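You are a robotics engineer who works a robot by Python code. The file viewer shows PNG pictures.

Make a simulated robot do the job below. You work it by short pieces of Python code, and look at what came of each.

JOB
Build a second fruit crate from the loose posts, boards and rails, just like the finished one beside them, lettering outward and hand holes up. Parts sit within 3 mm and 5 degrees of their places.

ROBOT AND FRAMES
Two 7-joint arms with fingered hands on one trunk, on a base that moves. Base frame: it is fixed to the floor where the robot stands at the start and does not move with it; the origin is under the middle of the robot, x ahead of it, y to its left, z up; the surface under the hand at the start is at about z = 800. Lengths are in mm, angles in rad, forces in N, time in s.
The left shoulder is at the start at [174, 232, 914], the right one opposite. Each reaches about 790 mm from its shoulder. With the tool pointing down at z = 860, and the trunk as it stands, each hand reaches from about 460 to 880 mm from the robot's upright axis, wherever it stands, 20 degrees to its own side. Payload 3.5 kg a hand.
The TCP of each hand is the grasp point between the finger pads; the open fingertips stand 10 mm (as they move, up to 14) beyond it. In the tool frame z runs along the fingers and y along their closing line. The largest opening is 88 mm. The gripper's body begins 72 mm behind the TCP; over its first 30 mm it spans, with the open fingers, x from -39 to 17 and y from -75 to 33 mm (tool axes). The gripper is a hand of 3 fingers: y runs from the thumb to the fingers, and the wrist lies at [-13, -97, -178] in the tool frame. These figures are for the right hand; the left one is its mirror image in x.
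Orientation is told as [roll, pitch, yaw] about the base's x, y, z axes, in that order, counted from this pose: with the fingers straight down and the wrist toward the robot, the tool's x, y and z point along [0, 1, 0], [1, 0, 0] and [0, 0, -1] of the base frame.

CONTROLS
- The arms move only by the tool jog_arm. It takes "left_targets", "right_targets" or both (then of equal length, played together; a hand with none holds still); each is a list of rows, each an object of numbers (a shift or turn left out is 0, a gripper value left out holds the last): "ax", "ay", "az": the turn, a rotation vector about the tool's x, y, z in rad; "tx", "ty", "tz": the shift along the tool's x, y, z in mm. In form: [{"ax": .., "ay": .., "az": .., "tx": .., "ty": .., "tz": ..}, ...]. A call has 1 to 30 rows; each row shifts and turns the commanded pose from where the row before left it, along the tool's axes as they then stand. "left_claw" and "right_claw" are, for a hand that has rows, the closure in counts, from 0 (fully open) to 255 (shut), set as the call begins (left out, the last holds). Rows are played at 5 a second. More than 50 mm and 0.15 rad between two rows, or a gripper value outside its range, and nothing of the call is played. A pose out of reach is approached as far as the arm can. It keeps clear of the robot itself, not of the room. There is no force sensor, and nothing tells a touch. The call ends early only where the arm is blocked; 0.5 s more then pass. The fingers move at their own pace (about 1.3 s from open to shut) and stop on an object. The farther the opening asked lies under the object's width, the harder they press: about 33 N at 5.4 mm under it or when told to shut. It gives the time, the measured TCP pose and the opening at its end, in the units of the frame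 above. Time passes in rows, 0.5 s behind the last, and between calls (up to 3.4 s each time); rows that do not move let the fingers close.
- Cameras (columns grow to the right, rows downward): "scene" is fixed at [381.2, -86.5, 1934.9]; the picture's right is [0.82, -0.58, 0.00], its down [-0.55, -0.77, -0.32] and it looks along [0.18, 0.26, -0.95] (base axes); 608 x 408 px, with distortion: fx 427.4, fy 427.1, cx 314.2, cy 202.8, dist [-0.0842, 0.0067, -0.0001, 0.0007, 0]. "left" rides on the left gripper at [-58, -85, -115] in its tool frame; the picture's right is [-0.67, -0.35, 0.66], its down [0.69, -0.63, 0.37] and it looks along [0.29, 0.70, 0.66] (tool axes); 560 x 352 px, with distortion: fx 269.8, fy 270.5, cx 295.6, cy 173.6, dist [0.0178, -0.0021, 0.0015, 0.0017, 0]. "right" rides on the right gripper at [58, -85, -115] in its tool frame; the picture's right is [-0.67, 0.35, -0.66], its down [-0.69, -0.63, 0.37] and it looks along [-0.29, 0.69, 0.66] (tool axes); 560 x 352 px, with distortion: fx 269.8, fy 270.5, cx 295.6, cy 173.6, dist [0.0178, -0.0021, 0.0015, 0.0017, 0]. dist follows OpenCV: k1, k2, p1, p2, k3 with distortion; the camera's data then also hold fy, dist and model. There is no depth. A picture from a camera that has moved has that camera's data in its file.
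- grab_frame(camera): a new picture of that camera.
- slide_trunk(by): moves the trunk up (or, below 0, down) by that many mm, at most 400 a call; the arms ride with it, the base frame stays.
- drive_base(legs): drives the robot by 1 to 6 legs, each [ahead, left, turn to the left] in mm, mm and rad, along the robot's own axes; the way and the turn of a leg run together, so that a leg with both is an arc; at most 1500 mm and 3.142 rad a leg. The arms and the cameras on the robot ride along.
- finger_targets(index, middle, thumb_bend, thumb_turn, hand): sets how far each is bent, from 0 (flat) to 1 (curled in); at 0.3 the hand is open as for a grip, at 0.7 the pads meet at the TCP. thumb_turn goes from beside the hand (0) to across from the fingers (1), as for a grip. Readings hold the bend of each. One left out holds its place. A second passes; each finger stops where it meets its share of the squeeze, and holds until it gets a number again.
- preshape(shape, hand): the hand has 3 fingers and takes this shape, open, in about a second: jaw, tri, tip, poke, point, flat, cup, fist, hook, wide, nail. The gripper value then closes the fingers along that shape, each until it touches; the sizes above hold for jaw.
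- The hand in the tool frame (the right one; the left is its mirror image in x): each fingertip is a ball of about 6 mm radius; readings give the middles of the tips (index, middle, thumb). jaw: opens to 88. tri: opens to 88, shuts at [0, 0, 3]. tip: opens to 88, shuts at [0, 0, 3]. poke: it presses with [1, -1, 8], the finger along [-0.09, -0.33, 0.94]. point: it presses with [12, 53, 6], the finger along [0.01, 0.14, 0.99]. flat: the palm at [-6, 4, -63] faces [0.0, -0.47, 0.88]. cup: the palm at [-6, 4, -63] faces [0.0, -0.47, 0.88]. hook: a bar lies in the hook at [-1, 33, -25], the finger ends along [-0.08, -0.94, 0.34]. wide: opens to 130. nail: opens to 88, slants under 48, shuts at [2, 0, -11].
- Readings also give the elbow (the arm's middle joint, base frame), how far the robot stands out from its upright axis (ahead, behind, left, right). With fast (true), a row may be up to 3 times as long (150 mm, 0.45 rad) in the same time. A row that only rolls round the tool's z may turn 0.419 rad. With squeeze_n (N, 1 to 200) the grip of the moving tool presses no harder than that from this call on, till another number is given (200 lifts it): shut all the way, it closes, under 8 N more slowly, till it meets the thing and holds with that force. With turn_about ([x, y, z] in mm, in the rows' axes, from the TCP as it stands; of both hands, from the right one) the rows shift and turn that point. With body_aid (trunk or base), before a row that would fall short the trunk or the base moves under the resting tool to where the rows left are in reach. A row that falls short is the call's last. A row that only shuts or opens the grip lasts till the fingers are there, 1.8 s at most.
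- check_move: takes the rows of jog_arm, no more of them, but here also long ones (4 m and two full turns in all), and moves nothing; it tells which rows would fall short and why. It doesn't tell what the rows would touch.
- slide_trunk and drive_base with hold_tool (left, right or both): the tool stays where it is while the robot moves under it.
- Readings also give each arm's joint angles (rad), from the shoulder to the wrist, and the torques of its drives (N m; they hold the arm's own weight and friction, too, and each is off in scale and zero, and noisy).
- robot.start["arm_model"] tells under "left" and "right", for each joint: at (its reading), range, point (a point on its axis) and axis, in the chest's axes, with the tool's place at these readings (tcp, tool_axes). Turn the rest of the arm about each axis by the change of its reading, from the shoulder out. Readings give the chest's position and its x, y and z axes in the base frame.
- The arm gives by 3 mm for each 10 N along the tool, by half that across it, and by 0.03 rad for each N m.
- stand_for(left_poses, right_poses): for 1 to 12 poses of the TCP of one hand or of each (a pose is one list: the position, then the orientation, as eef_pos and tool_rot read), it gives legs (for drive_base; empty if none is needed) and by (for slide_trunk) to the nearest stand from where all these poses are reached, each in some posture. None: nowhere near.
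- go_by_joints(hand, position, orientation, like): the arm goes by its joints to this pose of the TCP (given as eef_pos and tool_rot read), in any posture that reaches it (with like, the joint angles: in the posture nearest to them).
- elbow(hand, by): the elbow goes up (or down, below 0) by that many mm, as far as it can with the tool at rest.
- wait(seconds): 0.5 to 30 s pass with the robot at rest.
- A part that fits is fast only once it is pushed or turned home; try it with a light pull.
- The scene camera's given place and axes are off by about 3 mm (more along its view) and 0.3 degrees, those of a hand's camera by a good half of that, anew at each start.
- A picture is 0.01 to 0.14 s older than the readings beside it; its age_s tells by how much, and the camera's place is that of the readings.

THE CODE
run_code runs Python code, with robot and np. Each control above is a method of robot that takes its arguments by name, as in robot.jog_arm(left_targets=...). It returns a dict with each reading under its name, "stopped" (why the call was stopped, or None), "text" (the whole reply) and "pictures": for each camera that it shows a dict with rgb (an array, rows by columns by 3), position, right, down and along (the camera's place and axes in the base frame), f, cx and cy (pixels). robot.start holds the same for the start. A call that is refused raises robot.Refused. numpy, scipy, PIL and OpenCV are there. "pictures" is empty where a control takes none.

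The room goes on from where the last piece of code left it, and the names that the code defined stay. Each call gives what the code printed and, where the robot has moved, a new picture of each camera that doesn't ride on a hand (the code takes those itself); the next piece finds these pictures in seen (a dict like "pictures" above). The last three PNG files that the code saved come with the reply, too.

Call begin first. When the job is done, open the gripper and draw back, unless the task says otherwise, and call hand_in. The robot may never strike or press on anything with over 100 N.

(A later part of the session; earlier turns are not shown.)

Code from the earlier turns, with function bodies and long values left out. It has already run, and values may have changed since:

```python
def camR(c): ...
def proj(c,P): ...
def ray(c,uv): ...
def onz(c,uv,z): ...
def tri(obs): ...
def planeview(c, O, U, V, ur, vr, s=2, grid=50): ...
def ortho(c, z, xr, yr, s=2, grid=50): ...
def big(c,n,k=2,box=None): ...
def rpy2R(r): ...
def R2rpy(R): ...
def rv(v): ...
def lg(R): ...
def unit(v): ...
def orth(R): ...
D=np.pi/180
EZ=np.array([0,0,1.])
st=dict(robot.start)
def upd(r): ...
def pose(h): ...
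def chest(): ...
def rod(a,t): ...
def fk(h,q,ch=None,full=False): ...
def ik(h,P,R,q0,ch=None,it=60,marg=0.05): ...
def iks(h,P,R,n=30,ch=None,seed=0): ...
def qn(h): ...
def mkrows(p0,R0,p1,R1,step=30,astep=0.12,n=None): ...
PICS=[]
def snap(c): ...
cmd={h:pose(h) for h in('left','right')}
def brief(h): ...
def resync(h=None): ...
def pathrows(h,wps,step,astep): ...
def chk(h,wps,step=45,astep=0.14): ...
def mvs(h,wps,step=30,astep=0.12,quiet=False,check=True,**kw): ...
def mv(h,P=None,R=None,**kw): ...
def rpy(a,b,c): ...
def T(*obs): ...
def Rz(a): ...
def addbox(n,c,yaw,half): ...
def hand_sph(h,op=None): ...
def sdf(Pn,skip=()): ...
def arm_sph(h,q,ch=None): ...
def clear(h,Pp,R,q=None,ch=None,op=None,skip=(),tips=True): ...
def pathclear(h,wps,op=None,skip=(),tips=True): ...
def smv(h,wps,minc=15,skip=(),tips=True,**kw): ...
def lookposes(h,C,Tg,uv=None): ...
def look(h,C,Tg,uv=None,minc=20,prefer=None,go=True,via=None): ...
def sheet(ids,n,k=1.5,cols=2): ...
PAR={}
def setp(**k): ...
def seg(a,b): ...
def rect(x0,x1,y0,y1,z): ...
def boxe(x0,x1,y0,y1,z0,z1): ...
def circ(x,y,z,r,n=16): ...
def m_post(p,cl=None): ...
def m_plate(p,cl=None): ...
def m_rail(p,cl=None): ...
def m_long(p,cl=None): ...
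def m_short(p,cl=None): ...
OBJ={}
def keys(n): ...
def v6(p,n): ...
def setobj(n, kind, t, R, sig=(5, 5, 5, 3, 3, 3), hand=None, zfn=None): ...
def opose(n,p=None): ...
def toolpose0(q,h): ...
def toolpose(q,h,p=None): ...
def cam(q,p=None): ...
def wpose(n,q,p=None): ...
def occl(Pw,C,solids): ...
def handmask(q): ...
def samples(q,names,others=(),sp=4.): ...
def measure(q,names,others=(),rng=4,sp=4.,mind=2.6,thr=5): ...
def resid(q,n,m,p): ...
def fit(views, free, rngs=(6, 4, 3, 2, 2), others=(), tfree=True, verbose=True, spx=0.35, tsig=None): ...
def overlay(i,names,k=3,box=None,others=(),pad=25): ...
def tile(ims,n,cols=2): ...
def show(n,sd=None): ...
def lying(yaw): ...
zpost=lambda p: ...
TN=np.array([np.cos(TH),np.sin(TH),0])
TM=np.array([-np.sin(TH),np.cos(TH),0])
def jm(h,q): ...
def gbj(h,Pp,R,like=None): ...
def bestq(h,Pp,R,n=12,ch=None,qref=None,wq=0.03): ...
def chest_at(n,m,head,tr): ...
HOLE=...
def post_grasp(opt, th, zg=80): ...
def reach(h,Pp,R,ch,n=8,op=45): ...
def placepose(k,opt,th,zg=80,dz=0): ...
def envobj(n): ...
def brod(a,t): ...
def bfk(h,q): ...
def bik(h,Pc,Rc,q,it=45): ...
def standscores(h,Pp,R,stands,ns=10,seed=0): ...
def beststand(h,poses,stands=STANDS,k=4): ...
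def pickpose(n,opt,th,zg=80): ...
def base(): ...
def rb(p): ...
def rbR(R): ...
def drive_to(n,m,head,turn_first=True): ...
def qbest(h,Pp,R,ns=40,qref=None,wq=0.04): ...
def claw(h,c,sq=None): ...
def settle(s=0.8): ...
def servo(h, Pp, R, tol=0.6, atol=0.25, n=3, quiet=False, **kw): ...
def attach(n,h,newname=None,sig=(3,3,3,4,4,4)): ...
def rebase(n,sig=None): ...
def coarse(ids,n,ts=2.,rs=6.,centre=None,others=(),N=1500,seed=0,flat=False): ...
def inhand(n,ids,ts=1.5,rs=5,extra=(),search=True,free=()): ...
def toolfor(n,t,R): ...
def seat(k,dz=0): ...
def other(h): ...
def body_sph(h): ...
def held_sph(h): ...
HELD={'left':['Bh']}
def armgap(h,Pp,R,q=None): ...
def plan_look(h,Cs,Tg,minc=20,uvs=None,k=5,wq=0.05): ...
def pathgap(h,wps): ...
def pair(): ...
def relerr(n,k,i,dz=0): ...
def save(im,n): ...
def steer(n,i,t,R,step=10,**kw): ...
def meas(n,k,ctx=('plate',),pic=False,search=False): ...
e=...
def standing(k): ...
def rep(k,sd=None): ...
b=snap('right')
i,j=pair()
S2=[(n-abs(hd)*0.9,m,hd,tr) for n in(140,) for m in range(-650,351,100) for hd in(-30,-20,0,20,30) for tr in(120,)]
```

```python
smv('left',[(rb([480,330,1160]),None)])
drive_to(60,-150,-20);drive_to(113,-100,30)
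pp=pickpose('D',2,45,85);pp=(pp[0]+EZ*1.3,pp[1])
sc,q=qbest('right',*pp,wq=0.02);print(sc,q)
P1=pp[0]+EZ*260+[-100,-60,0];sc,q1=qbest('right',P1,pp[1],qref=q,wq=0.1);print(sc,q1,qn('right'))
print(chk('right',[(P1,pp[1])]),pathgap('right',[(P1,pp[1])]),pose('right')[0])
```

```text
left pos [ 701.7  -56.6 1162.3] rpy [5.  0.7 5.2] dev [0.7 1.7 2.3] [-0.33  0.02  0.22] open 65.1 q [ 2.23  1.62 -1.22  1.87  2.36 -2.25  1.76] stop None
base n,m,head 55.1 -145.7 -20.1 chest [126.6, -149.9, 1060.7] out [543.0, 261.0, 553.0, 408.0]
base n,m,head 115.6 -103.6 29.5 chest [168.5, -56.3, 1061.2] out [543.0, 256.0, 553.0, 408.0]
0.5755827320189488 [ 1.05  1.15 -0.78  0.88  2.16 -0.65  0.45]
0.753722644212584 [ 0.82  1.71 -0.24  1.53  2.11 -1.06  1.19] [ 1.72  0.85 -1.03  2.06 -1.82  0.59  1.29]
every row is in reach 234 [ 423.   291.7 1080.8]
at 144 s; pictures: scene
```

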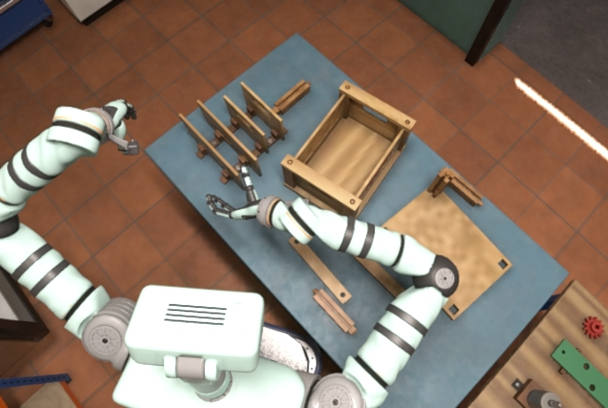

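```python
def lowest(h):
    S=np.r_[body_sph(h)[:-11] if False else body_sph(h)[:17],body_sph(h)[20:],held_sph(h)];return round((S[:,2]-S[:,3]).min())
print(lowest('left'),lowest('right'))
smv('right',[(cmd['right'][0]+EZ*60,None)])
P1=pp[0]+EZ*310+[-140,-60,0];sc,q1=qbest('right',P1,pp[1],qref=q,wq=0.1);print(sc,q1)
gbj('right',P1,pp[1],q1);resync('right')
wps=[(pp[0]+EZ*150+[-10,-60,0],pp[1]),(pp[0]+EZ*70+[0,-30,0],pp[1])];print(pathclear('right',wps,op=56),chk('right',wps+[(pp[0],None)]))
smv('right',wps,claw=85,minc=8);settle(1);print(st['right_elbow'],st['right_fingertips'])
b=snap('right');rebase('D');sd=fit([(b['id'],['D','FL','plate'])],['D'],rngs=(4,3,2));show('D',sd);print(v6(PAR,'T%dr'%b['id']))
save(overlay(b['id'],['D','FL','plate'],3),'r%d'%b['id'])
```

```text
1126 1032
right pos [ 422.4  293.7 1139.3] rpy [-87.9  28.2 179.1] dev [-0.6  2.  -1.5] [0. 0. 0.] open 87.5 q [ 1.82  0.85 -0.96  1.99 -1.68  0.69  1.22] stop None
0.616388654521169 [ 1.22  1.91 -0.66  1.65  2.25 -1.01  1.24]
right pos [ 829.5  -68.4 1129.6] rpy [44.9  0.   9.9] dev [ 1.  -0.3  0.5] [-0.08 -0.01 -0.04] open 87.6 q [ 1.31  1.93 -0.74  1.67  2.26 -1.02  1.24] stop None
(np.float64(43.5), 'D', 1) every row is in reach
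right pos [965.6 -36.6 888.8] rpy [45.   0.1  9.9] dev [-2.9  1.5 -0.3] [-0.03  0.05  0.01] open 61.0 q [ 1.02  1.33 -0.7   1.06  2.12 -0.75  0.64] stop None
[635.8, -323.4, 1024.2] [[5.2, 35.0, 4.3], [-9.3, 34.4, 2.5], [0.4, -35.7, 2.8]]
45/D:n178 m0.14 45/FL:n196 m0.31 45/plate:n26 m0.11
D t [954.07  75.84 815.83] x [0.985, 0.171, 0.0] z [0.171, -0.985, 0.0] yaw 9.82 d [ 0.21  0.2   0.    0.    0.   -0.07] sd [0.11 0.2  0.   0.   0.   0.11]
[ 0.88  0.65  0.48 -0.03  0.03 -0.01]
at 154 s; pictures: scene, r45.png
```

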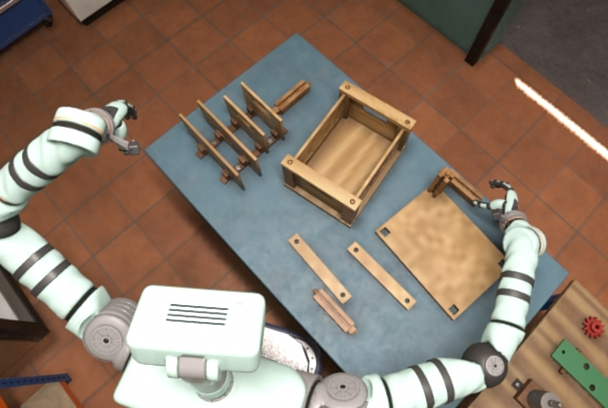

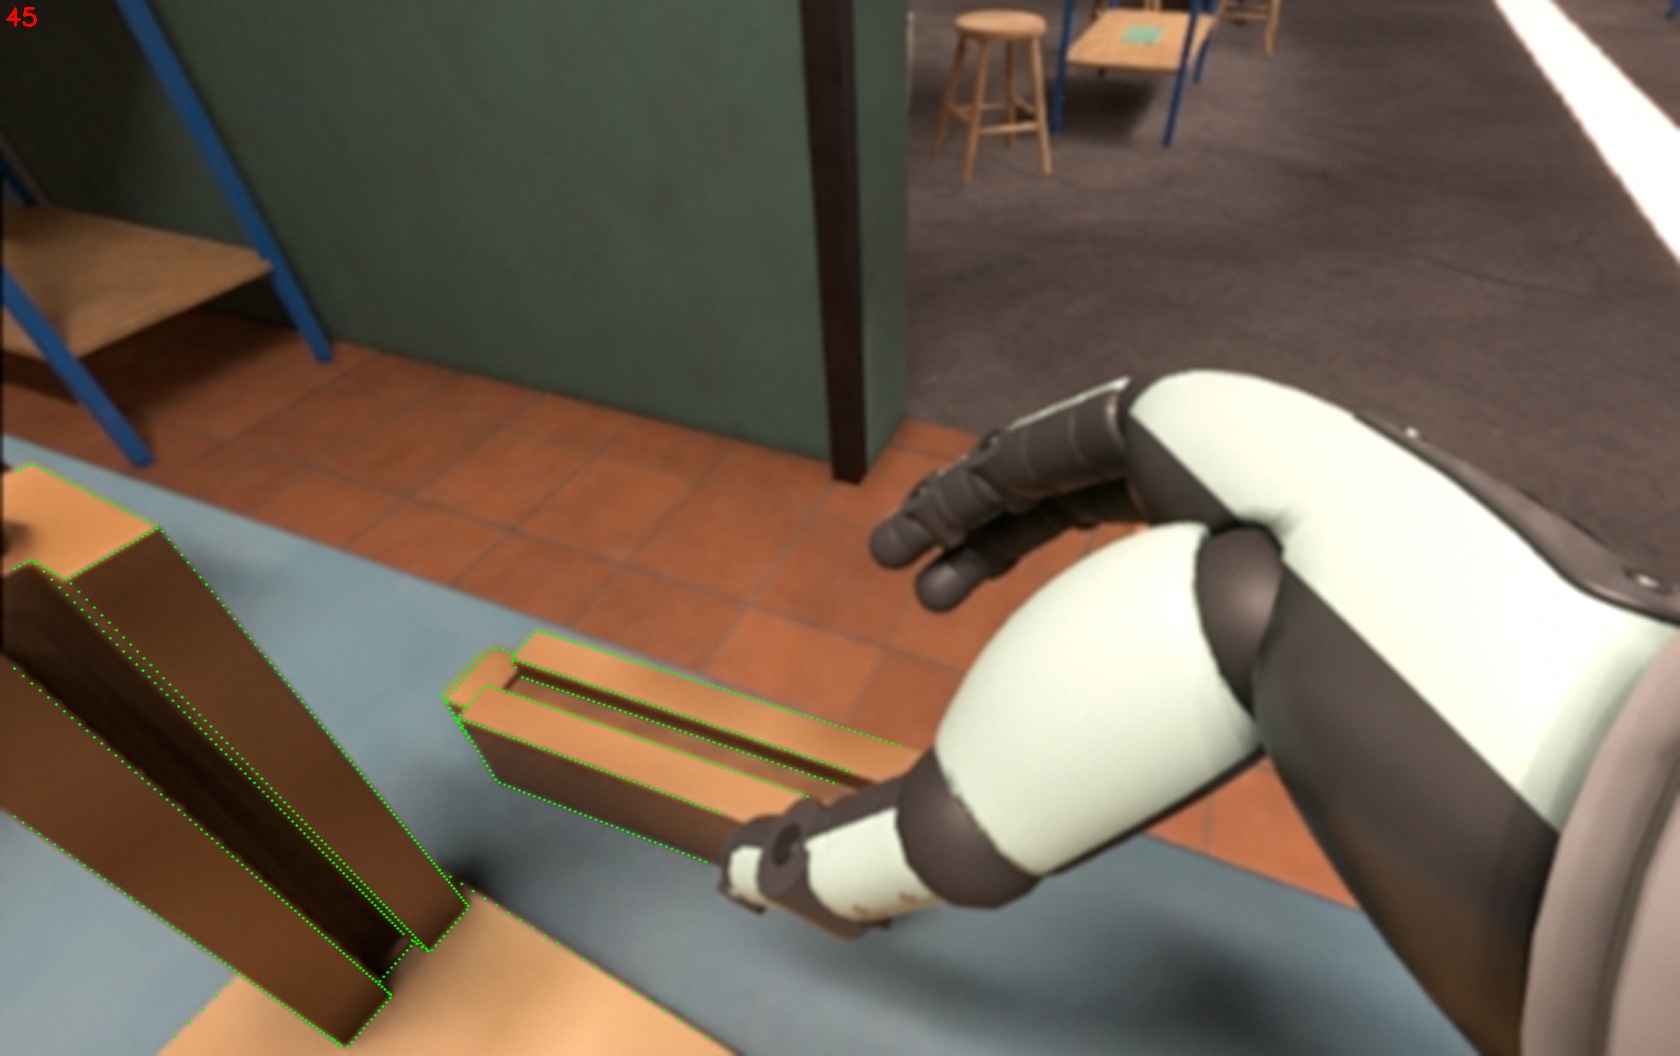

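```python
pp=pickpose('D',2,45,85);pp=(pp[0]+EZ*1.3,pp[1])
smv('right',[(pp[0]+EZ*35,pp[1])],skip=('D',),step=20,minc=8);settle(.5)
servo('right',pp[0]+EZ*35,pp[1],tol=1)
mv('right',cmd['right'][0]-EZ*35,step=10);settle(.5);print(st['right_elbow'],pose('right')[0]-pp[0])
claw('right',255,25);settle(.5);brief('right')
attach('D','right');HELD['right']=['Dh'];show('Dh')
mv('right',cmd['right'][0]+EZ*8,step=4);settle(.5)
b=snap('right');inhand('Dh',[b['id']]);print(st['right_fingertips'],st['right_opening'])
save(overlay(b['id'],['Dh'],4,(60,100,400,340)),'r%d'%b['id'])
```

```text
right pos [967.3  -6.7 854.6] rpy [44.9  0.  10. ] dev [-1.3  1.2  0.5] [-0.08 -0.01  0.15] open 61.0 q [ 1.05  1.22 -0.72  0.99  2.05 -0.7   0.62] stop None
servo err [ 0.2 -0.2  0.3] [-0.08 -0.01  0.09]
right pos [968.5  -9.  818.8] rpy [44.9  0.   9.9] dev [-1.4  0.1  0.1] [-0.16 -0.03  0.23] open 61.0 q [ 1.02  1.16 -0.73  0.92  2.1  -0.65  0.5 ] stop None
[641.7, -287.5, 983.8] [-0.18 -0.88 -0.23]
right opening 23.4 [[3.4, 15.8, 3.1], [-10.0, 19.0, 2.8], [1.5, -20.2, 2.9]] [0.62, 0.59, 0.56, 1.0] None
right pos [968.4  -8.8 818.8] rpy [44.9 -0.1  9.9] dev [-1.5  0.3  0.1] [-0.15 -0.08  0.23] open 23.5 q [ 1.02  1.16 -0.73  0.92  2.1  -0.65  0.5 ] stop None
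Dh t [58.69  0.45 62.72] x [-0.002, 1.0, -0.0] z [-0.708, -0.002, -0.706] yaw 90.10 d [0. 0. 0. 0. 0. 0.] 
right pos [968.1  -7.3 824.7] rpy [44.9 -0.1  9.9] dev [-1.8  1.8 -2. ] [-0.15 -0.08  0.23] open 23.3 q [ 1.02  1.17 -0.73  0.93  2.09 -0.66  0.52] stop None
46/Dh:n233 m0.12
Dh t [61.49  1.8  58.6 ] x [0.03, 0.995, -0.092] z [-0.734, -0.041, -0.678] yaw 88.28 d [-0.56 -0.25 -1.5  -1.2  -0.49 -1.46] sd [0.09 0.24 0.51 0.18 0.4  0.25]
[[5.2, 14.9, 2.6], [-10.3, 18.5, 3.5], [0.8, -20.3, 3.2]] 23.3
at 162 s; pictures: scene, r46.png
```

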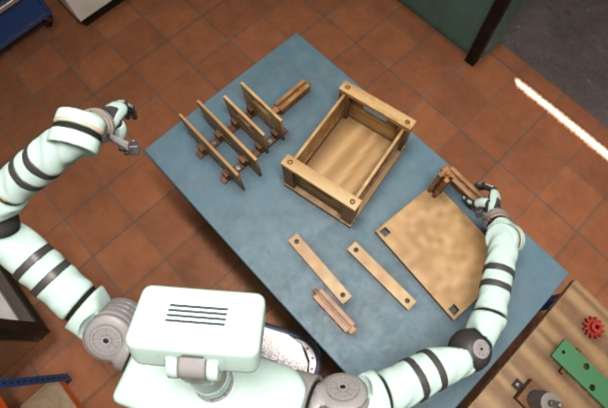

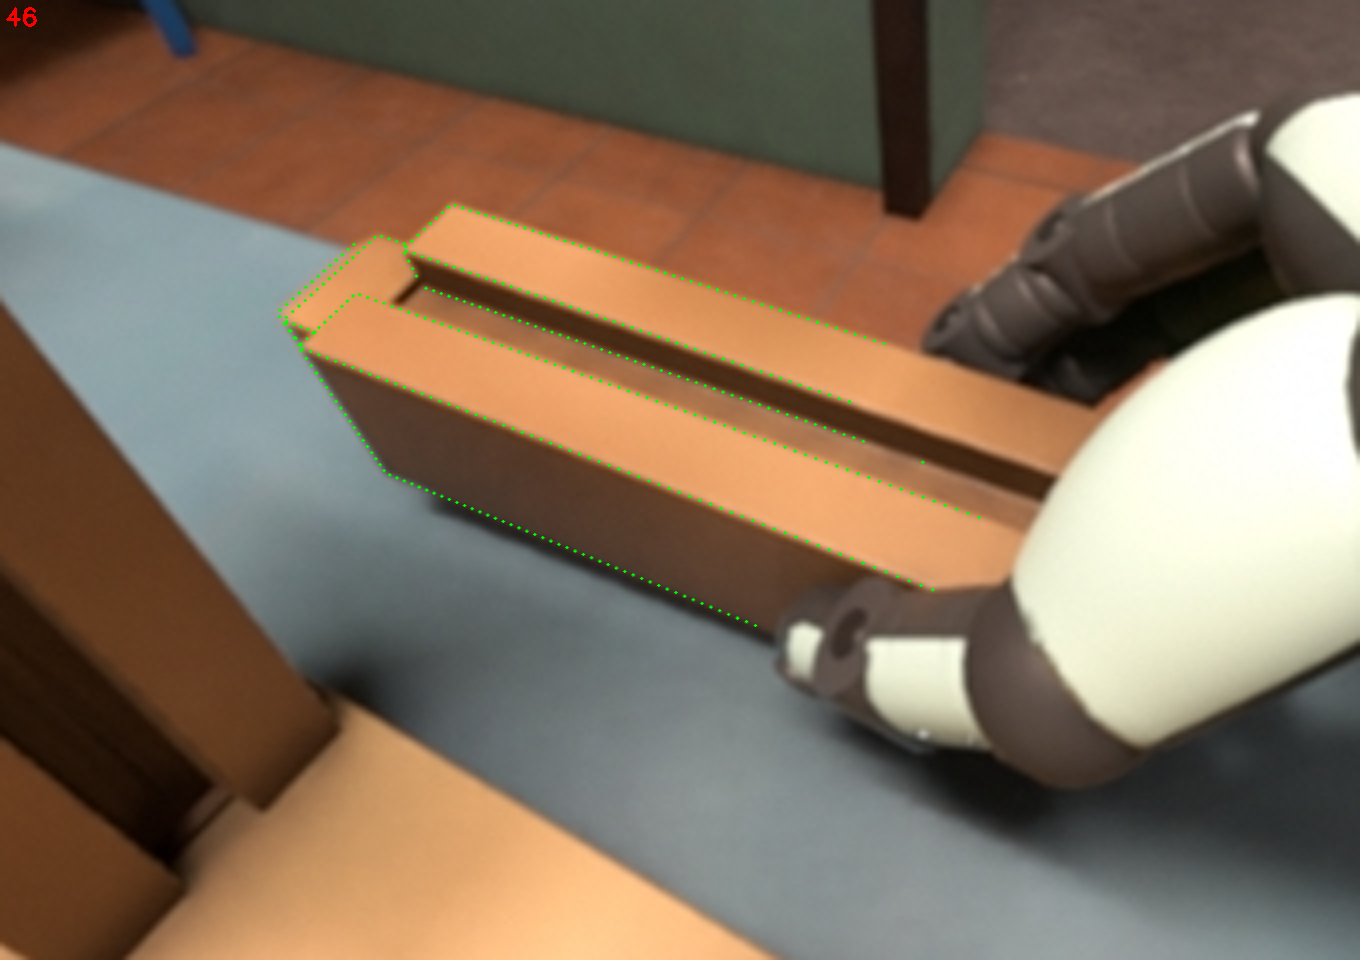

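```python
smv('right',[(cmd['right'][0]+[0,-10,40],None),([890,-110,900],None)],step=20,minc=5)
b=snap('right');inhand('Dh',[b['id']]);print(st['right_fingertips'],st['right_opening'])
Pp,R=toolfor('Dh',*seat('FR',70));wps=[([840,-160,990],None),(Pp+[-40,20,30],R),(Pp,R)]
print(Pp,chk('right',wps+[(Pp-EZ*70,R)]),pathclear('right',wps))
```

```text
right pos [ 888.4 -109.5  900.5] rpy [45.1  0.1  9.7] dev [-1.6  0.5  0.5] [0.   0.06 0.  ] open 22.5 q [ 0.51  1.71 -0.5   1.52  2.36 -0.47  0.53] stop None
47/Dh:n230 m0.11
Dh t [60.36  0.6  58.76] x [0.042, 0.996, -0.083] z [-0.727, -0.027, -0.686] yaw 87.60 d [-0.58 -0.35 -0.85  0.15 -0.35  0.03] sd [0.1  0.25 0.52 0.21 0.44 0.26]
[[4.0, 14.6, 3.3], [-9.8, 18.4, 3.3], [-0.8, -20.1, 2.2]] 22.5
[ 907.46 -210.07  972.08] every row is in reach (np.float64(55.5), 'stuff', 24)
at 164 s; pictures: scene
```

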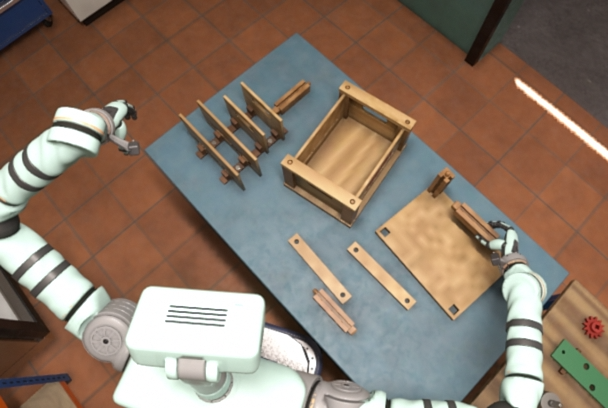

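```python
c=cam(PICS[22])
for bs_,tp in(((1598,108),(1690,17)),((1510,78),(1543,3)),((1680,145),(1775,95))):
    b0=onz(c,((bs_[0]-896)/1.6,bs_[1]/1.6),820);d=ray(c,((tp[0]-896)/1.6,tp[1]/1.6));t=((b0-c['position'])[:2]@d[:2])/(d[:2]@d[:2]);p=c['position']+t*d;print(round(b0@TN),round(b0@TM),p-b0+[0,0,820])
e=np.array(st['right_elbow']);print(e,e@TN,e@TM,clear('right',*pose('right'),qn('right')))
```

```text
674 -708 [  0.75   3.03 962.46]
670 -615 [ -0.39   3.46 934.7 ]
669 -794 [  0.4    0.69 928.85]
[ 580.2 -415.7 1085.6] 515.4083990139641 -493.7536959110912 (np.float64(49.1), 'stuff', 24)
at 164 s; pictures: none, as the robot has not moved
```

```python
addbox('stuff',TN*790+TM*-960+EZ*885,8.15,[170,385,90])
smv('right',wps,step=25,astep=0.1);settle(1);print(st['right_elbow'])
b=snap('right');inhand('Dh',[b['id']],extra=['plate'],rs=8);print(st['right_fingertips'],st['right_opening']);relerr('Dh','FR',b['id'])
save(overlay(b['id'],['Dh','plate'],3),'r%d'%b['id'])
```

```text
right pos [ 907.5 -209.1  971.1] rpy [-46.6   1.6  88.5] dev [ 0.  1. -1.] [-0.06  0.05  0.12] open 21.7 q [ 1.44  2.06 -1.43  1.68  2.4  -0.47 -1.4 ] stop None
[531.5, -432.3, 1162.6]
48/Dh:n207 m0.17 48/plate:n137 m0.10
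Dh t [60.63  0.93 58.64] x [0.032, 0.997, -0.066] z [-0.734, -0.022, -0.679] yaw 88.19 d [ 0.21  0.35  0.7   0.21  0.8  -0.49] sd [0.11 0.35 0.72 0.22 0.53 0.43]
[[4.0, 14.6, 3.3], [-9.5, 19.0, 2.5], [-0.8, -20.1, 2.2]] 21.7
tenon tip off [-1.35  1.91 68.79] tilt/yaw [-0.27  0.53 -0.98]
at 171 s; pictures: scene, r48.png
```

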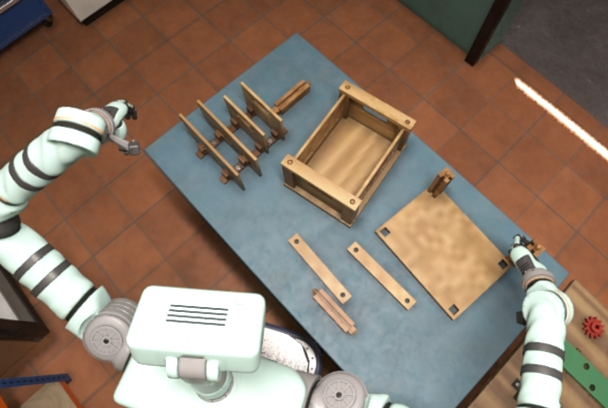

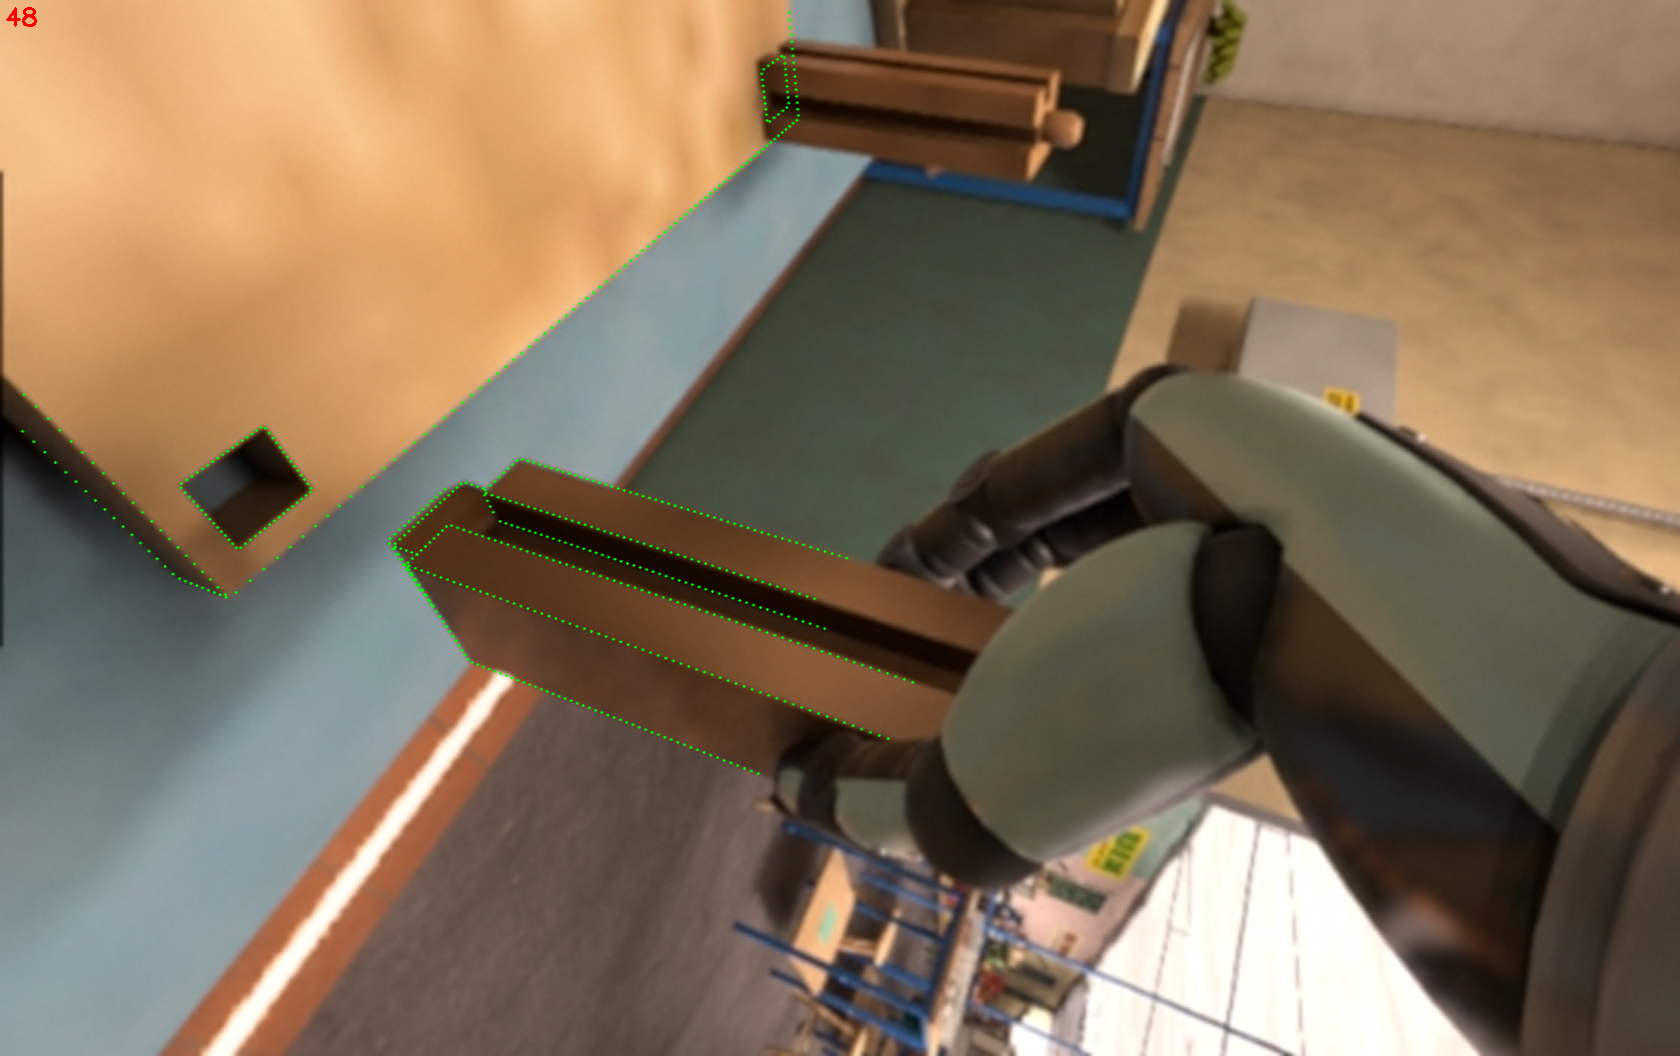

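```python
def meas1(n,k,ctx=('plate',),pic=False):
    i=snap(OBJ[n]['hand'])['id'];rebase(n,(1,1,1,1.5,1.5,1.5))
    sd=fit([(i,[n]+list(ctx))],[n],rngs=(4,3,2,2));e=relerr(n,k,i);print('  in hand',opose(n)[0],st[OBJ[n]['hand']+'_opening'])
    if pic: save(overlay(i,[n]+list(ctx),3),'s%d'%i)
    return i,e
steer('Dh',48,*seat('FR',28),step=15);settle(.6)
i,e=meas1('Dh','FR',('plate','FL'))
steer('Dh',i,*seat('FR',19));settle(.6)
i,e=meas1('Dh','FR',('plate','FL'))
if np.linalg.norm(e[:2])<1.5:
    steer('Dh',i,*seat('FR',8),step=4);settle(.5);brief('right')
    i,e=meas1('Dh','FR',('plate','FL'),pic=True)
```

```text
49/Dh:n214 m0.17 49/plate:n138 m0.13 49/FL:n187 m0.12
tenon tip off [ 0.09 -1.23 26.94] tilt/yaw [-0.58  0.22  0.51]
  in hand [61.9  -0.1  58.62] 21.2
50/Dh:n220 m0.16 50/plate:n132 m0.10 50/FL:n194 m0.14
tenon tip off [ 0.15 -0.62 19.32] tilt/yaw [-0.23  0.01  0.09]
  in hand [61.99 -0.14 58.58] 21.2
right pos [ 906.7 -212.1  912.1] rpy [-47.2   0.3  88.8] dev [-0.5 -0.1  0.1] [ 0.17  0.21 -0.02] open 21.0 q [ 1.47  2.   -1.64  1.69  2.72 -0.27 -1.85] stop None
51/Dh:n223 m0.11 51/plate:n114 m0.16 51/FL:n197 m0.14
tenon tip off [-0.12  0.18  8.86] tilt/yaw [ 0.5  -0.49  0.13]
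  in hand [61.19 -0.15 58.99] 21.0
at 176 s; pictures: scene, s51.png
```

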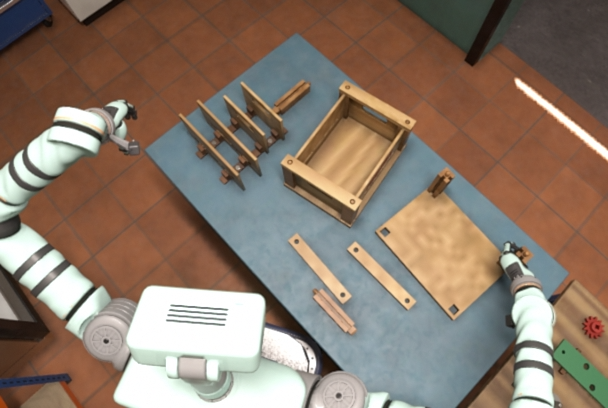

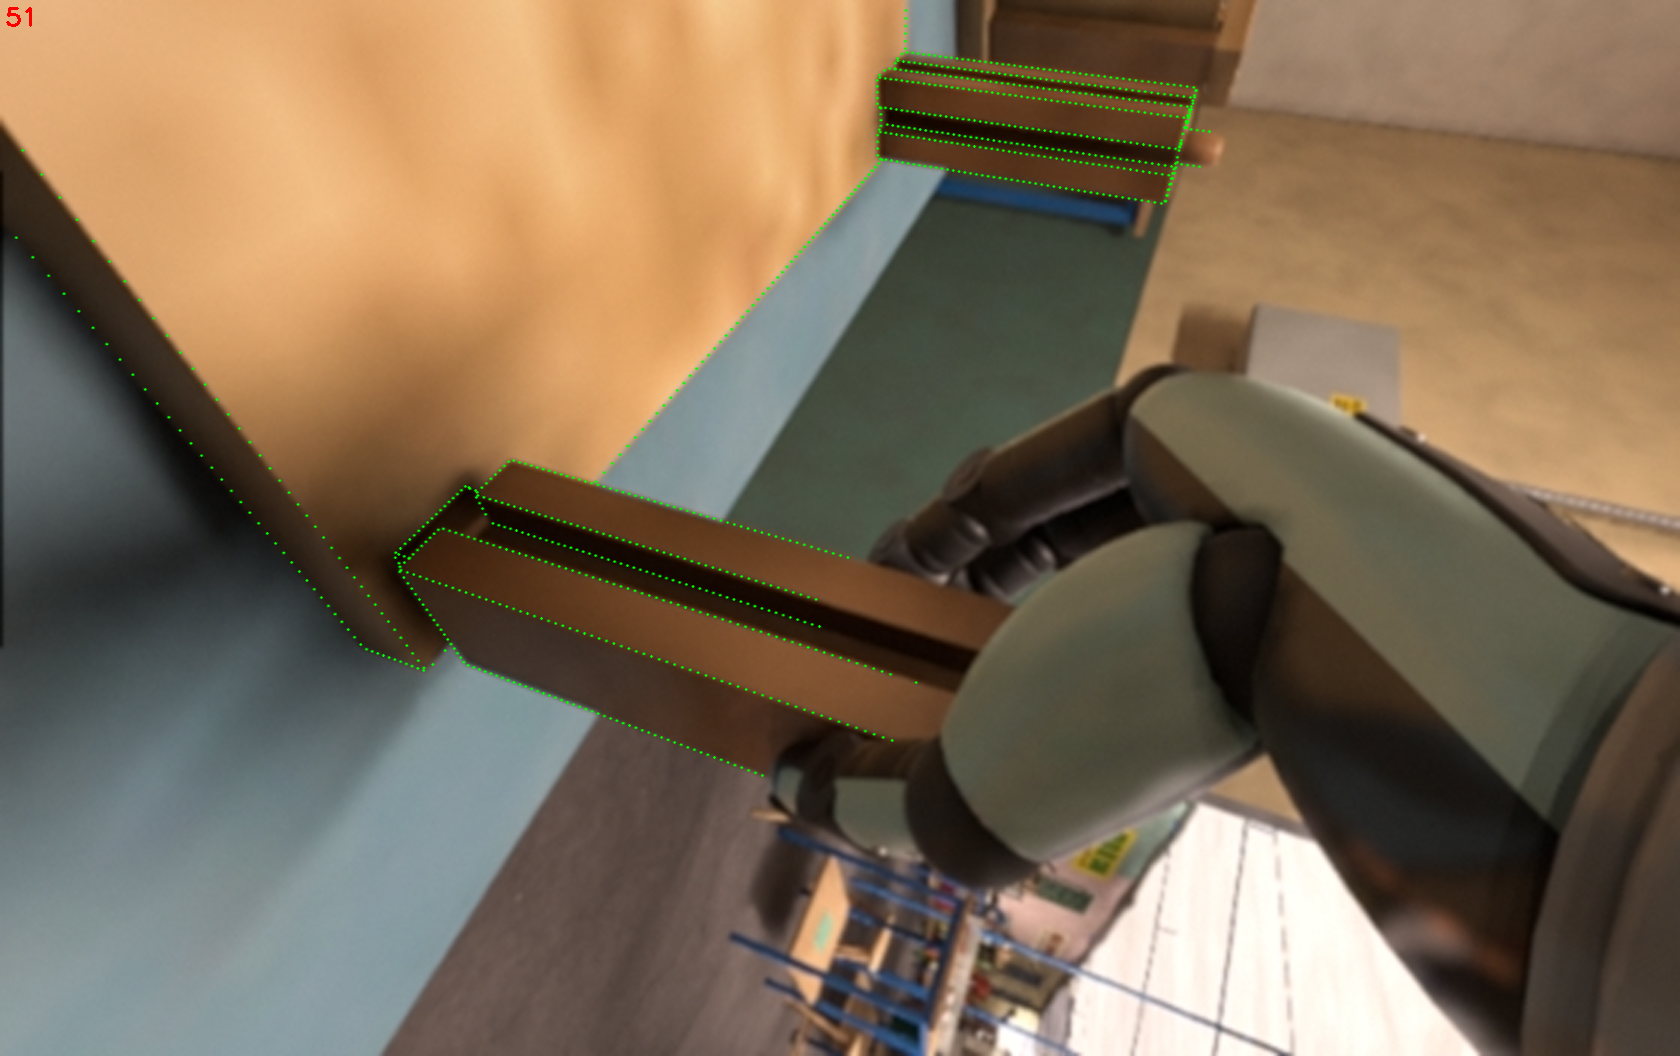

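```python
mv('right',cmd['right'][0]-EZ*(e[2]+1.5),step=4);settle(.5)
i,e=meas1('Dh','FR',('plate','FL'))
if e[2]<1.5:
    claw('right',150);settle(.5);claw('right',60);settle(.5);HELD['right']=[]
    p,R=cmd['right'];mv('right',p-R[:,2]*70+EZ*20,step=15);settle(.6)
    standing('FR');i=snap('right')['id'];fit([(i,['FR','FL','plate'])],['FR'],rngs=(3,2,2));rep('FR')
    save(overlay(i,['FR','FL','plate'],3),'s%d'%i)
```

```text
right pos [ 906.1 -210.   902.9] rpy [-47.4   0.2  88.9] dev [-1.1  2.   1.2] [ 0.22 -0.07  0.1 ] open 21.0 q [ 1.48  1.99 -1.68  1.69  2.8  -0.25 -1.95] stop None
52/Dh:n201 m0.12 52/plate:n119 m0.15 52/FL:n208 m0.14
tenon tip off [ 0.61  0.54 -0.63] tilt/yaw [ 0.21 -0.77  0.25]
  in hand [60.77 -0.65 59.11] 21.0
right opening 37.2 [[4.8, 23.7, 2.7], [-9.6, 24.7, 3.9], [-0.7, -25.6, 1.6]] [0.53, 0.53, 0.54, 1.0] None
right opening 68.4 [[5.1, 38.9, 4.3], [-8.7, 38.6, 4.3], [1.0, -40.9, 3.3]] [0.39, 0.4, 0.39, 0.99] None
right pos [ 854.7 -209.3  968.1] rpy [-47.2   0.3  89. ] dev [-1.   1.3 -1. ] [0.11 0.16 0.27] open 68.7 q [ 1.31  2.21 -1.36  1.92  2.42 -0.32 -1.44] stop None
53/FR:n261 m0.19 53/FL:n163 m0.13 53/plate:n126 m0.12
FR base off [ 0.37  0.25 -0.28] top off [-0.34  0.12 -0.28] rot [ 0.06 -0.34  0.38]
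at 182 s; pictures: scene, s53.png
```

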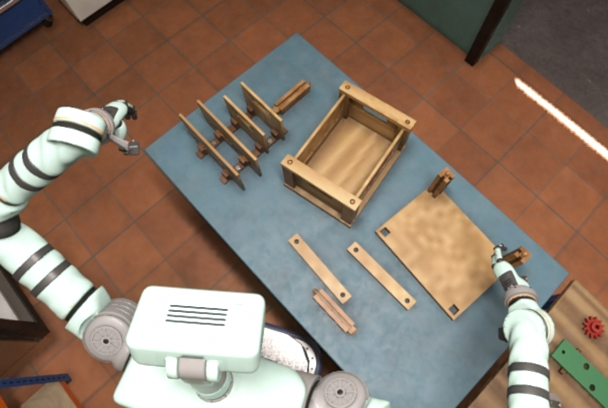

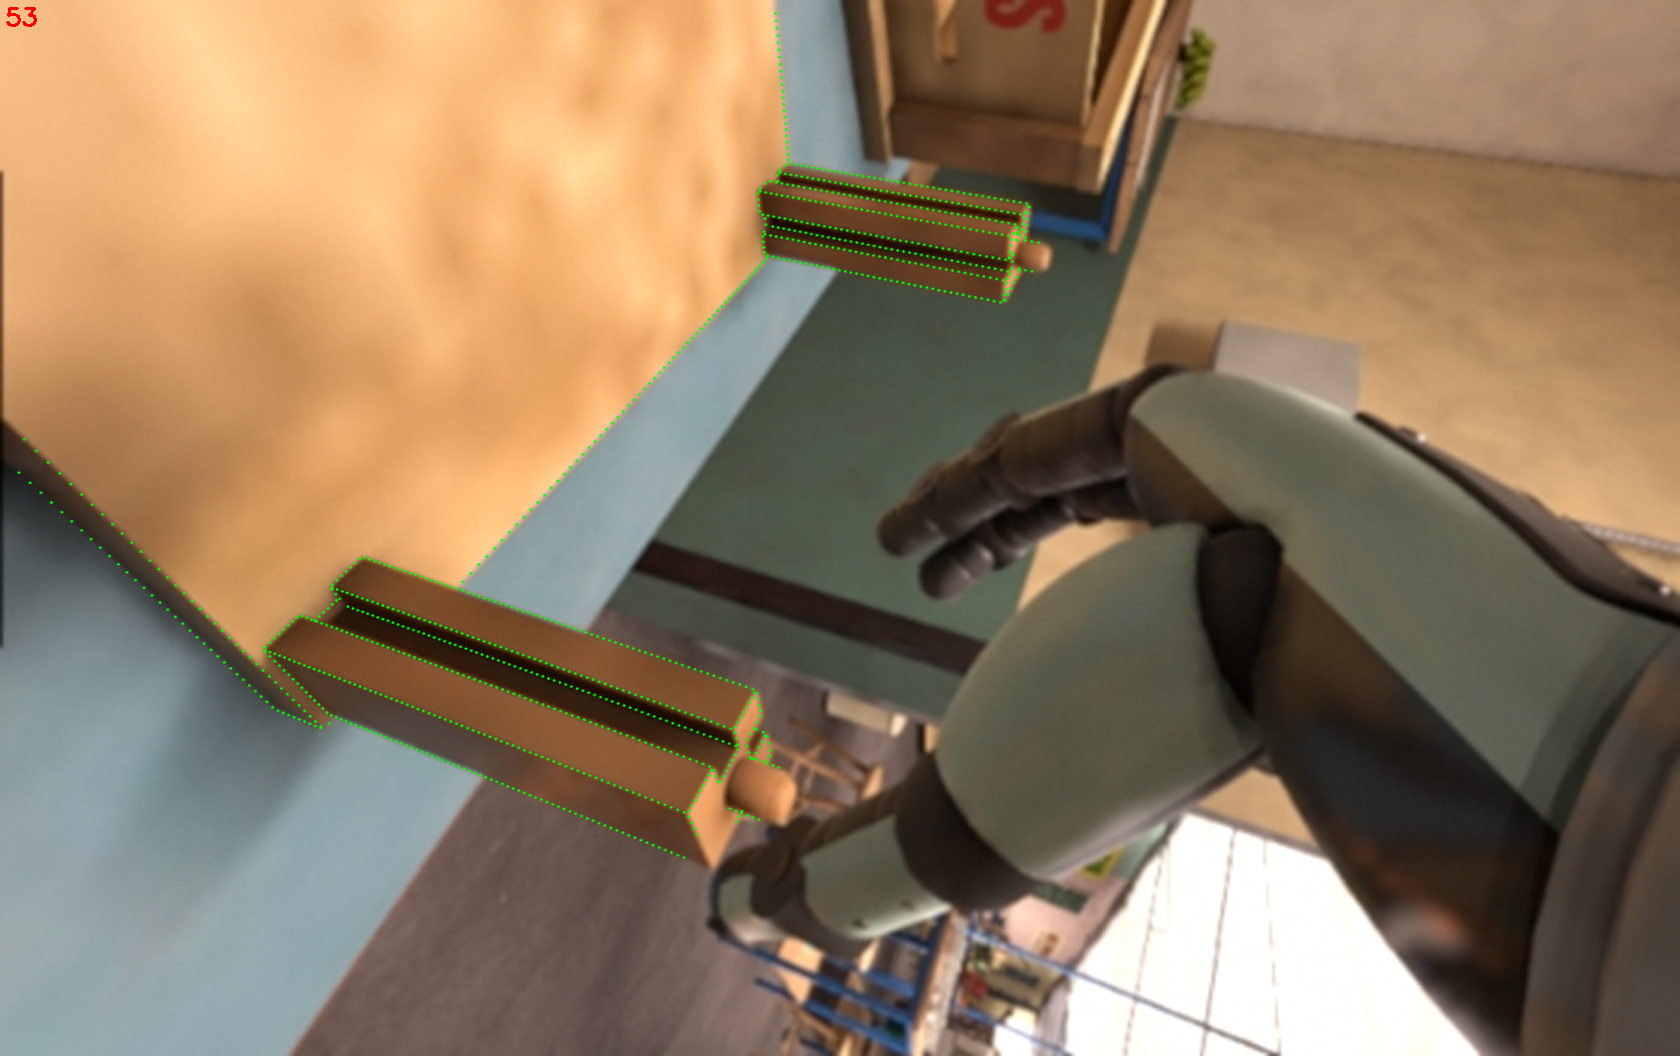

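```python
smv('right',[([760,-230,1100],None)],minc=5)
def lie_at(n_,m_,phi):
    R=lying(phi+8.15);return TN*n_+TM*m_+EZ*815.83-R[:,2]*60,R
def gpose(tR,opt,th,zg,dz=2):
    t,R=tR;g,G=post_grasp(opt,th,zg);return t+R@g+EZ*dz,R@G
S3=[(n,m,hd,120) for n in(-60,20,100) for m in range(-450,251,100) for hd in(-20,0,20)]
p1=gpose(opose('A'),1,0,33,3)
for phi in(180,210,240):
    L=lie_at(490,-300,phi)
    print(phi,beststand('right',[p1,gpose(L,1,0,33,3)],S3),beststand('right',[gpose(L,2,45,85,3.3)],S3))
print(beststand('right',[placepose('NR',2,45,85,10),placepose('NR',2,45,85,80)],S3,8))
```

```text
right pos [ 758.7 -228.9 1100.8] rpy [-47.3   0.4  88.8] dev [-1.3  1.1  0.8] [0.05 0.1  0.04] open 68.7 q [ 1.64  2.52 -1.2   2.11  2.4  -0.83 -0.98] stop None
180 [(0.68, (-60, -150, 0)), (0.68, (-60, -250, 0)), (0.61, (-60, -350, 20)), (0.59, (20, -150, -20))] [(0.86, (-60, 250, -20)), (0.69, (-60, 150, -20)), (0.69, (-60, -50, -20)), (0.61, (-60, 250, 0))]
210 [(0.68, (-60, -150, 0)), (0.68, (-60, -250, 0)), (0.61, (-60, -350, 20)), (0.59, (20, -150, -20))] [(0.97, (-60, 250, -20)), (0.77, (-60, 250, 0)), (0.75, (-60, 150, -20)), (0.7, (-60, 250, 20))]
240 [(0.61, (-60, -350, 20)), (0.59, (100, -350, 20)), (0.59, (20, -250, 0)), (0.57, (-60, -150, 0))] [(0.88, (-60, 250, 20)), (0.88, (20, 250, 0)), (0.88, (-60, 150, -20)), (0.86, (100, 250, 0))]
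[(1.06, (100, 150, -20)), (1.0, (100, 50, -20)), (0.98, (20, 50, 0)), (0.86, (-60, 50, 20)), (0.82, (20, 150, 20)), (0.78, (100, 250, -20)), (0.77, (20, -150, 0)), (0.74, (100, 150, 0))]
at 184 s; pictures: scene
```

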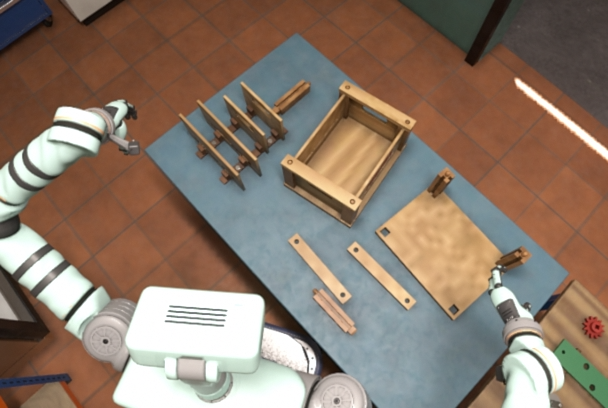

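```python
print(lowest('left'),lowest('right'))
drive_to(-60,-150,0,turn_first=False)
p1=gpose(opose('A'),1,0,33,3)
sc,q=qbest('right',*p1,wq=0.02);print(sc,q)
L=lie_at(490,-300,225);p2=gpose(L,1,0,33,3)
print(chk('right',[(p1[0]+EZ*200,p1[1]),(p1[0],p1[1])]),pathclear('right',[(p1[0]+EZ*200,p1[1]),(p1[0]+EZ*50,p1[1])]))
# which posture can do the whole turn?
for q0 in iks('right',*p1,14):
    qq=q0.copy();mm=jm('right',qq);ok=True
    for t in np.linspace(0,1,16)[1:]:
        qq,o=ik('right',p1[0]+(p2[0]-p1[0])*t,Rz(135*D*t)@p1[1],qq);ok&=o;mm=min(mm,jm('right',qq))
    print(q0,ok,round(mm,2),qq)
```

```text
1126 1088
base n,m,head -57.7 -150.3 -0.5 chest [11.0, -149.6, 1059.7] out [543.0, 248.0, 551.0, 562.0]
0.6705197350169443 [ 1.49  0.54 -1.21  1.84  1.33 -1.99  2.2 ]
every row is in reach (np.float64(34.8), 'A', 1)
[ 1.76  0.6  -1.52  1.85 -2.79  1.7  -1.9 ] False 0.05 [ 2.04  0.59 -2.39  0.97 -2.67 -1.61 -1.75]
[ 0.78 -0.33 -0.28  1.81  1.88  2.21  2.72] False 0.05 [ 1.43  0.26 -0.05  0.57  2.81  2.81 -0.07]
[ 0.85 -0.15 -0.4   1.81  0.58 -2.33  1.41] True 0.17 [ 1.29  0.43 -0.37  0.96  2.52 -2.7  -0.56]
[ 1.84  0.6  -1.6   1.85 -2.71  1.61 -1.81] False 0.05 [ 2.04  0.59 -2.39  0.97 -2.67 -1.61 -1.75]
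[ 0.83 -0.18 -0.38  1.81  0.53 -2.32  1.36] True 0.13 [ 1.29  0.42 -0.35  0.96  2.52 -2.74 -0.53]
[ 1.75  0.6  -1.5   1.85 -2.81  1.72 -1.92] False 0.05 [ 2.04  0.59 -2.39  0.97 -2.67 -1.61 -1.75]
[ 0.77 -0.35 -0.27  1.81  0.28 -2.19  1.11] True 0.05 [ 1.28  0.4  -0.3   0.96  2.55 -2.81 -0.47]
[ 1.1   0.25 -0.75  1.83  2.49  2.36 -2.95] False 0.05 [ 1.6   0.72 -1.32  0.98  2.81 -1.91 -1.19]
at 188 s; pictures: scene
```

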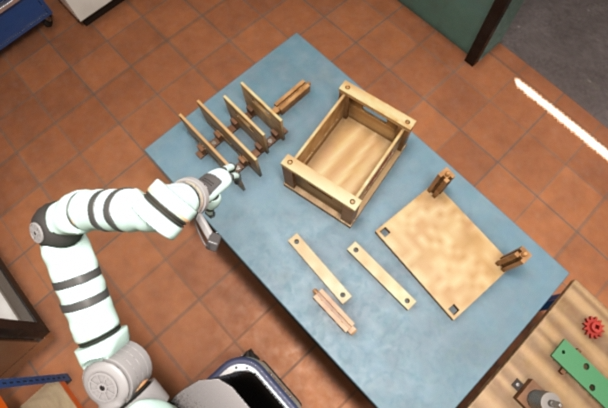

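```python
def chk(h,wps,step=100,astep=0.3):
    rows,p,R=pathrows(h,wps,step,astep)
    if len(rows)>30: rows,p,R=pathrows(h,wps,step*3,astep*2)
    return robot.check_move(**{h+'_targets':rows[:30]})['text'].split('\n')[0]+' (%d rows)'%len(rows)
up=lambda p,d:(p[0]+EZ*d,p[1])
print(chk('right',[up(p1,200),p1,up(p1,15),(p1[0]-TM*110+EZ*15,None),up(p2,15),p2]))
smv('right',[up(p1,200),up(p1,60)],claw=95,step=40,astep=0.14);settle(.8);print(st['right_elbow'])
b=snap('right');rebase('A');sd=fit([(b['id'],['A','r1','r2'])],['A'],rngs=(4,3,2));show('A',sd);print(v6(PAR,'T%dr'%b['id']))
print(chk('right',[p1,up(p1,15),(p1[0]-TM*110+EZ*15,None),up(p2,15),p2]))
save(overlay(b['id'],['A','r1','r2'],2),'r%d'%b['id'])
```

```text
every row is in reach (20 rows)
right pos [473.6 -72.5 880.3] rpy [-0.1 -0.2  7.6] dev [-0.5 -2.3  1.5] [-0.09 -0.19  0.1 ] open 56.6 q [ 1.67  0.61 -1.22  1.91  1.54 -2.03  2.28] stop None
[403.9, -385.5, 1050.8]
54/A:n354 m0.14 54/r1:n178 m0.06 54/r2:n114 m0.15
A t [ 478.29 -102.98  815.83] x [-0.991, -0.13, 0.0] z [-0.13, 0.991, 0.0] yaw -172.51 d [-0.14 -0.09  0.    0.    0.   -0.04] sd [0.16 0.1  0.   0.   0.   0.07]
[-0.1   0.09 -0.78  0.03  0.03 -0.02]
every row is in reach (13 rows)
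at 194 s; pictures: scene, r54.png
```

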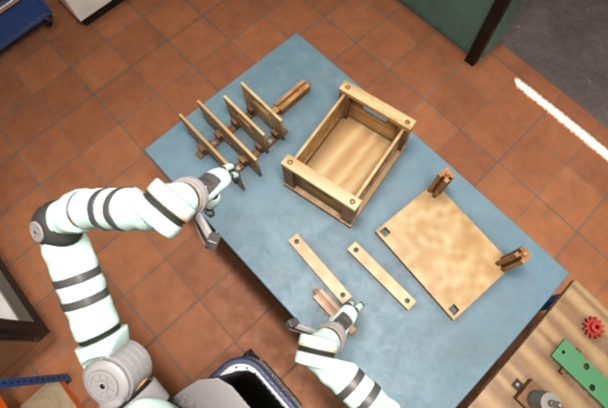

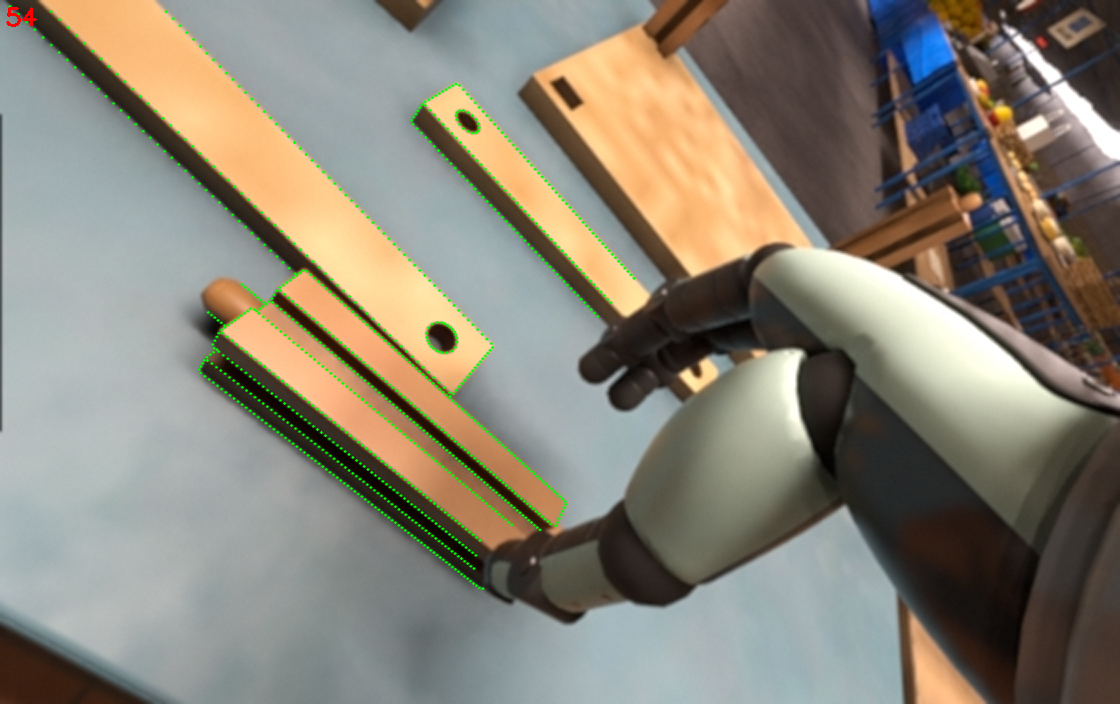

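```python
p1=gpose(opose('A'),1,0,36,3)
servo('right',*up(p1,40),tol=1);mv('right',cmd['right'][0]-EZ*40,step=12);settle(.4);print(pose('right')[0]-p1[0])
claw('right',255,25);attach('A','right');HELD['right']=['Ah'];show('Ah')
mvs('right',[(cmd['right'][0]+EZ*12-TN*2,None),(cmd['right'][0]+EZ*14-TM*130,None)],step=20);settle(.3)
b=snap('right');inhand('Ah',[b['id']]);print(st['right_fingertips'],st['right_opening'])
save(overlay(b['id'],['Ah','r1','r2'],2),'r%d'%b['id'])
```

```text
servo err [ 0.5  0.6 -0.4] [-0.11 -0.07  0.14]
right pos [474.7 -65.5 817.7] rpy [-0.1 -0.1  7.6] dev [ 0.6 -0.5  0.4] [-0.2  -0.26  0.23] open 56.6 q [ 1.55  0.55 -1.28  1.86  1.35 -1.94  2.25] stop None
Traceback (most recent call last):
  File "code51", line 3, in <module>
    servo('right',*up(p1,40),tol=1);mv('right',cmd['right'][0]-EZ*40,step=12);settle(.4);print(pose('right')[0]-p1[0])
                                                                              ~~~~~~^^^^
  File "code25", line 9, in settle
    def settle(s=0.8): upd(robot.wait(seconds=s))
                           ~~~~~~~~~~^^^^^^^^^^^
Refused: 0.4 is not a number from 0.5 to 30
at 196 s; pictures: scene
```

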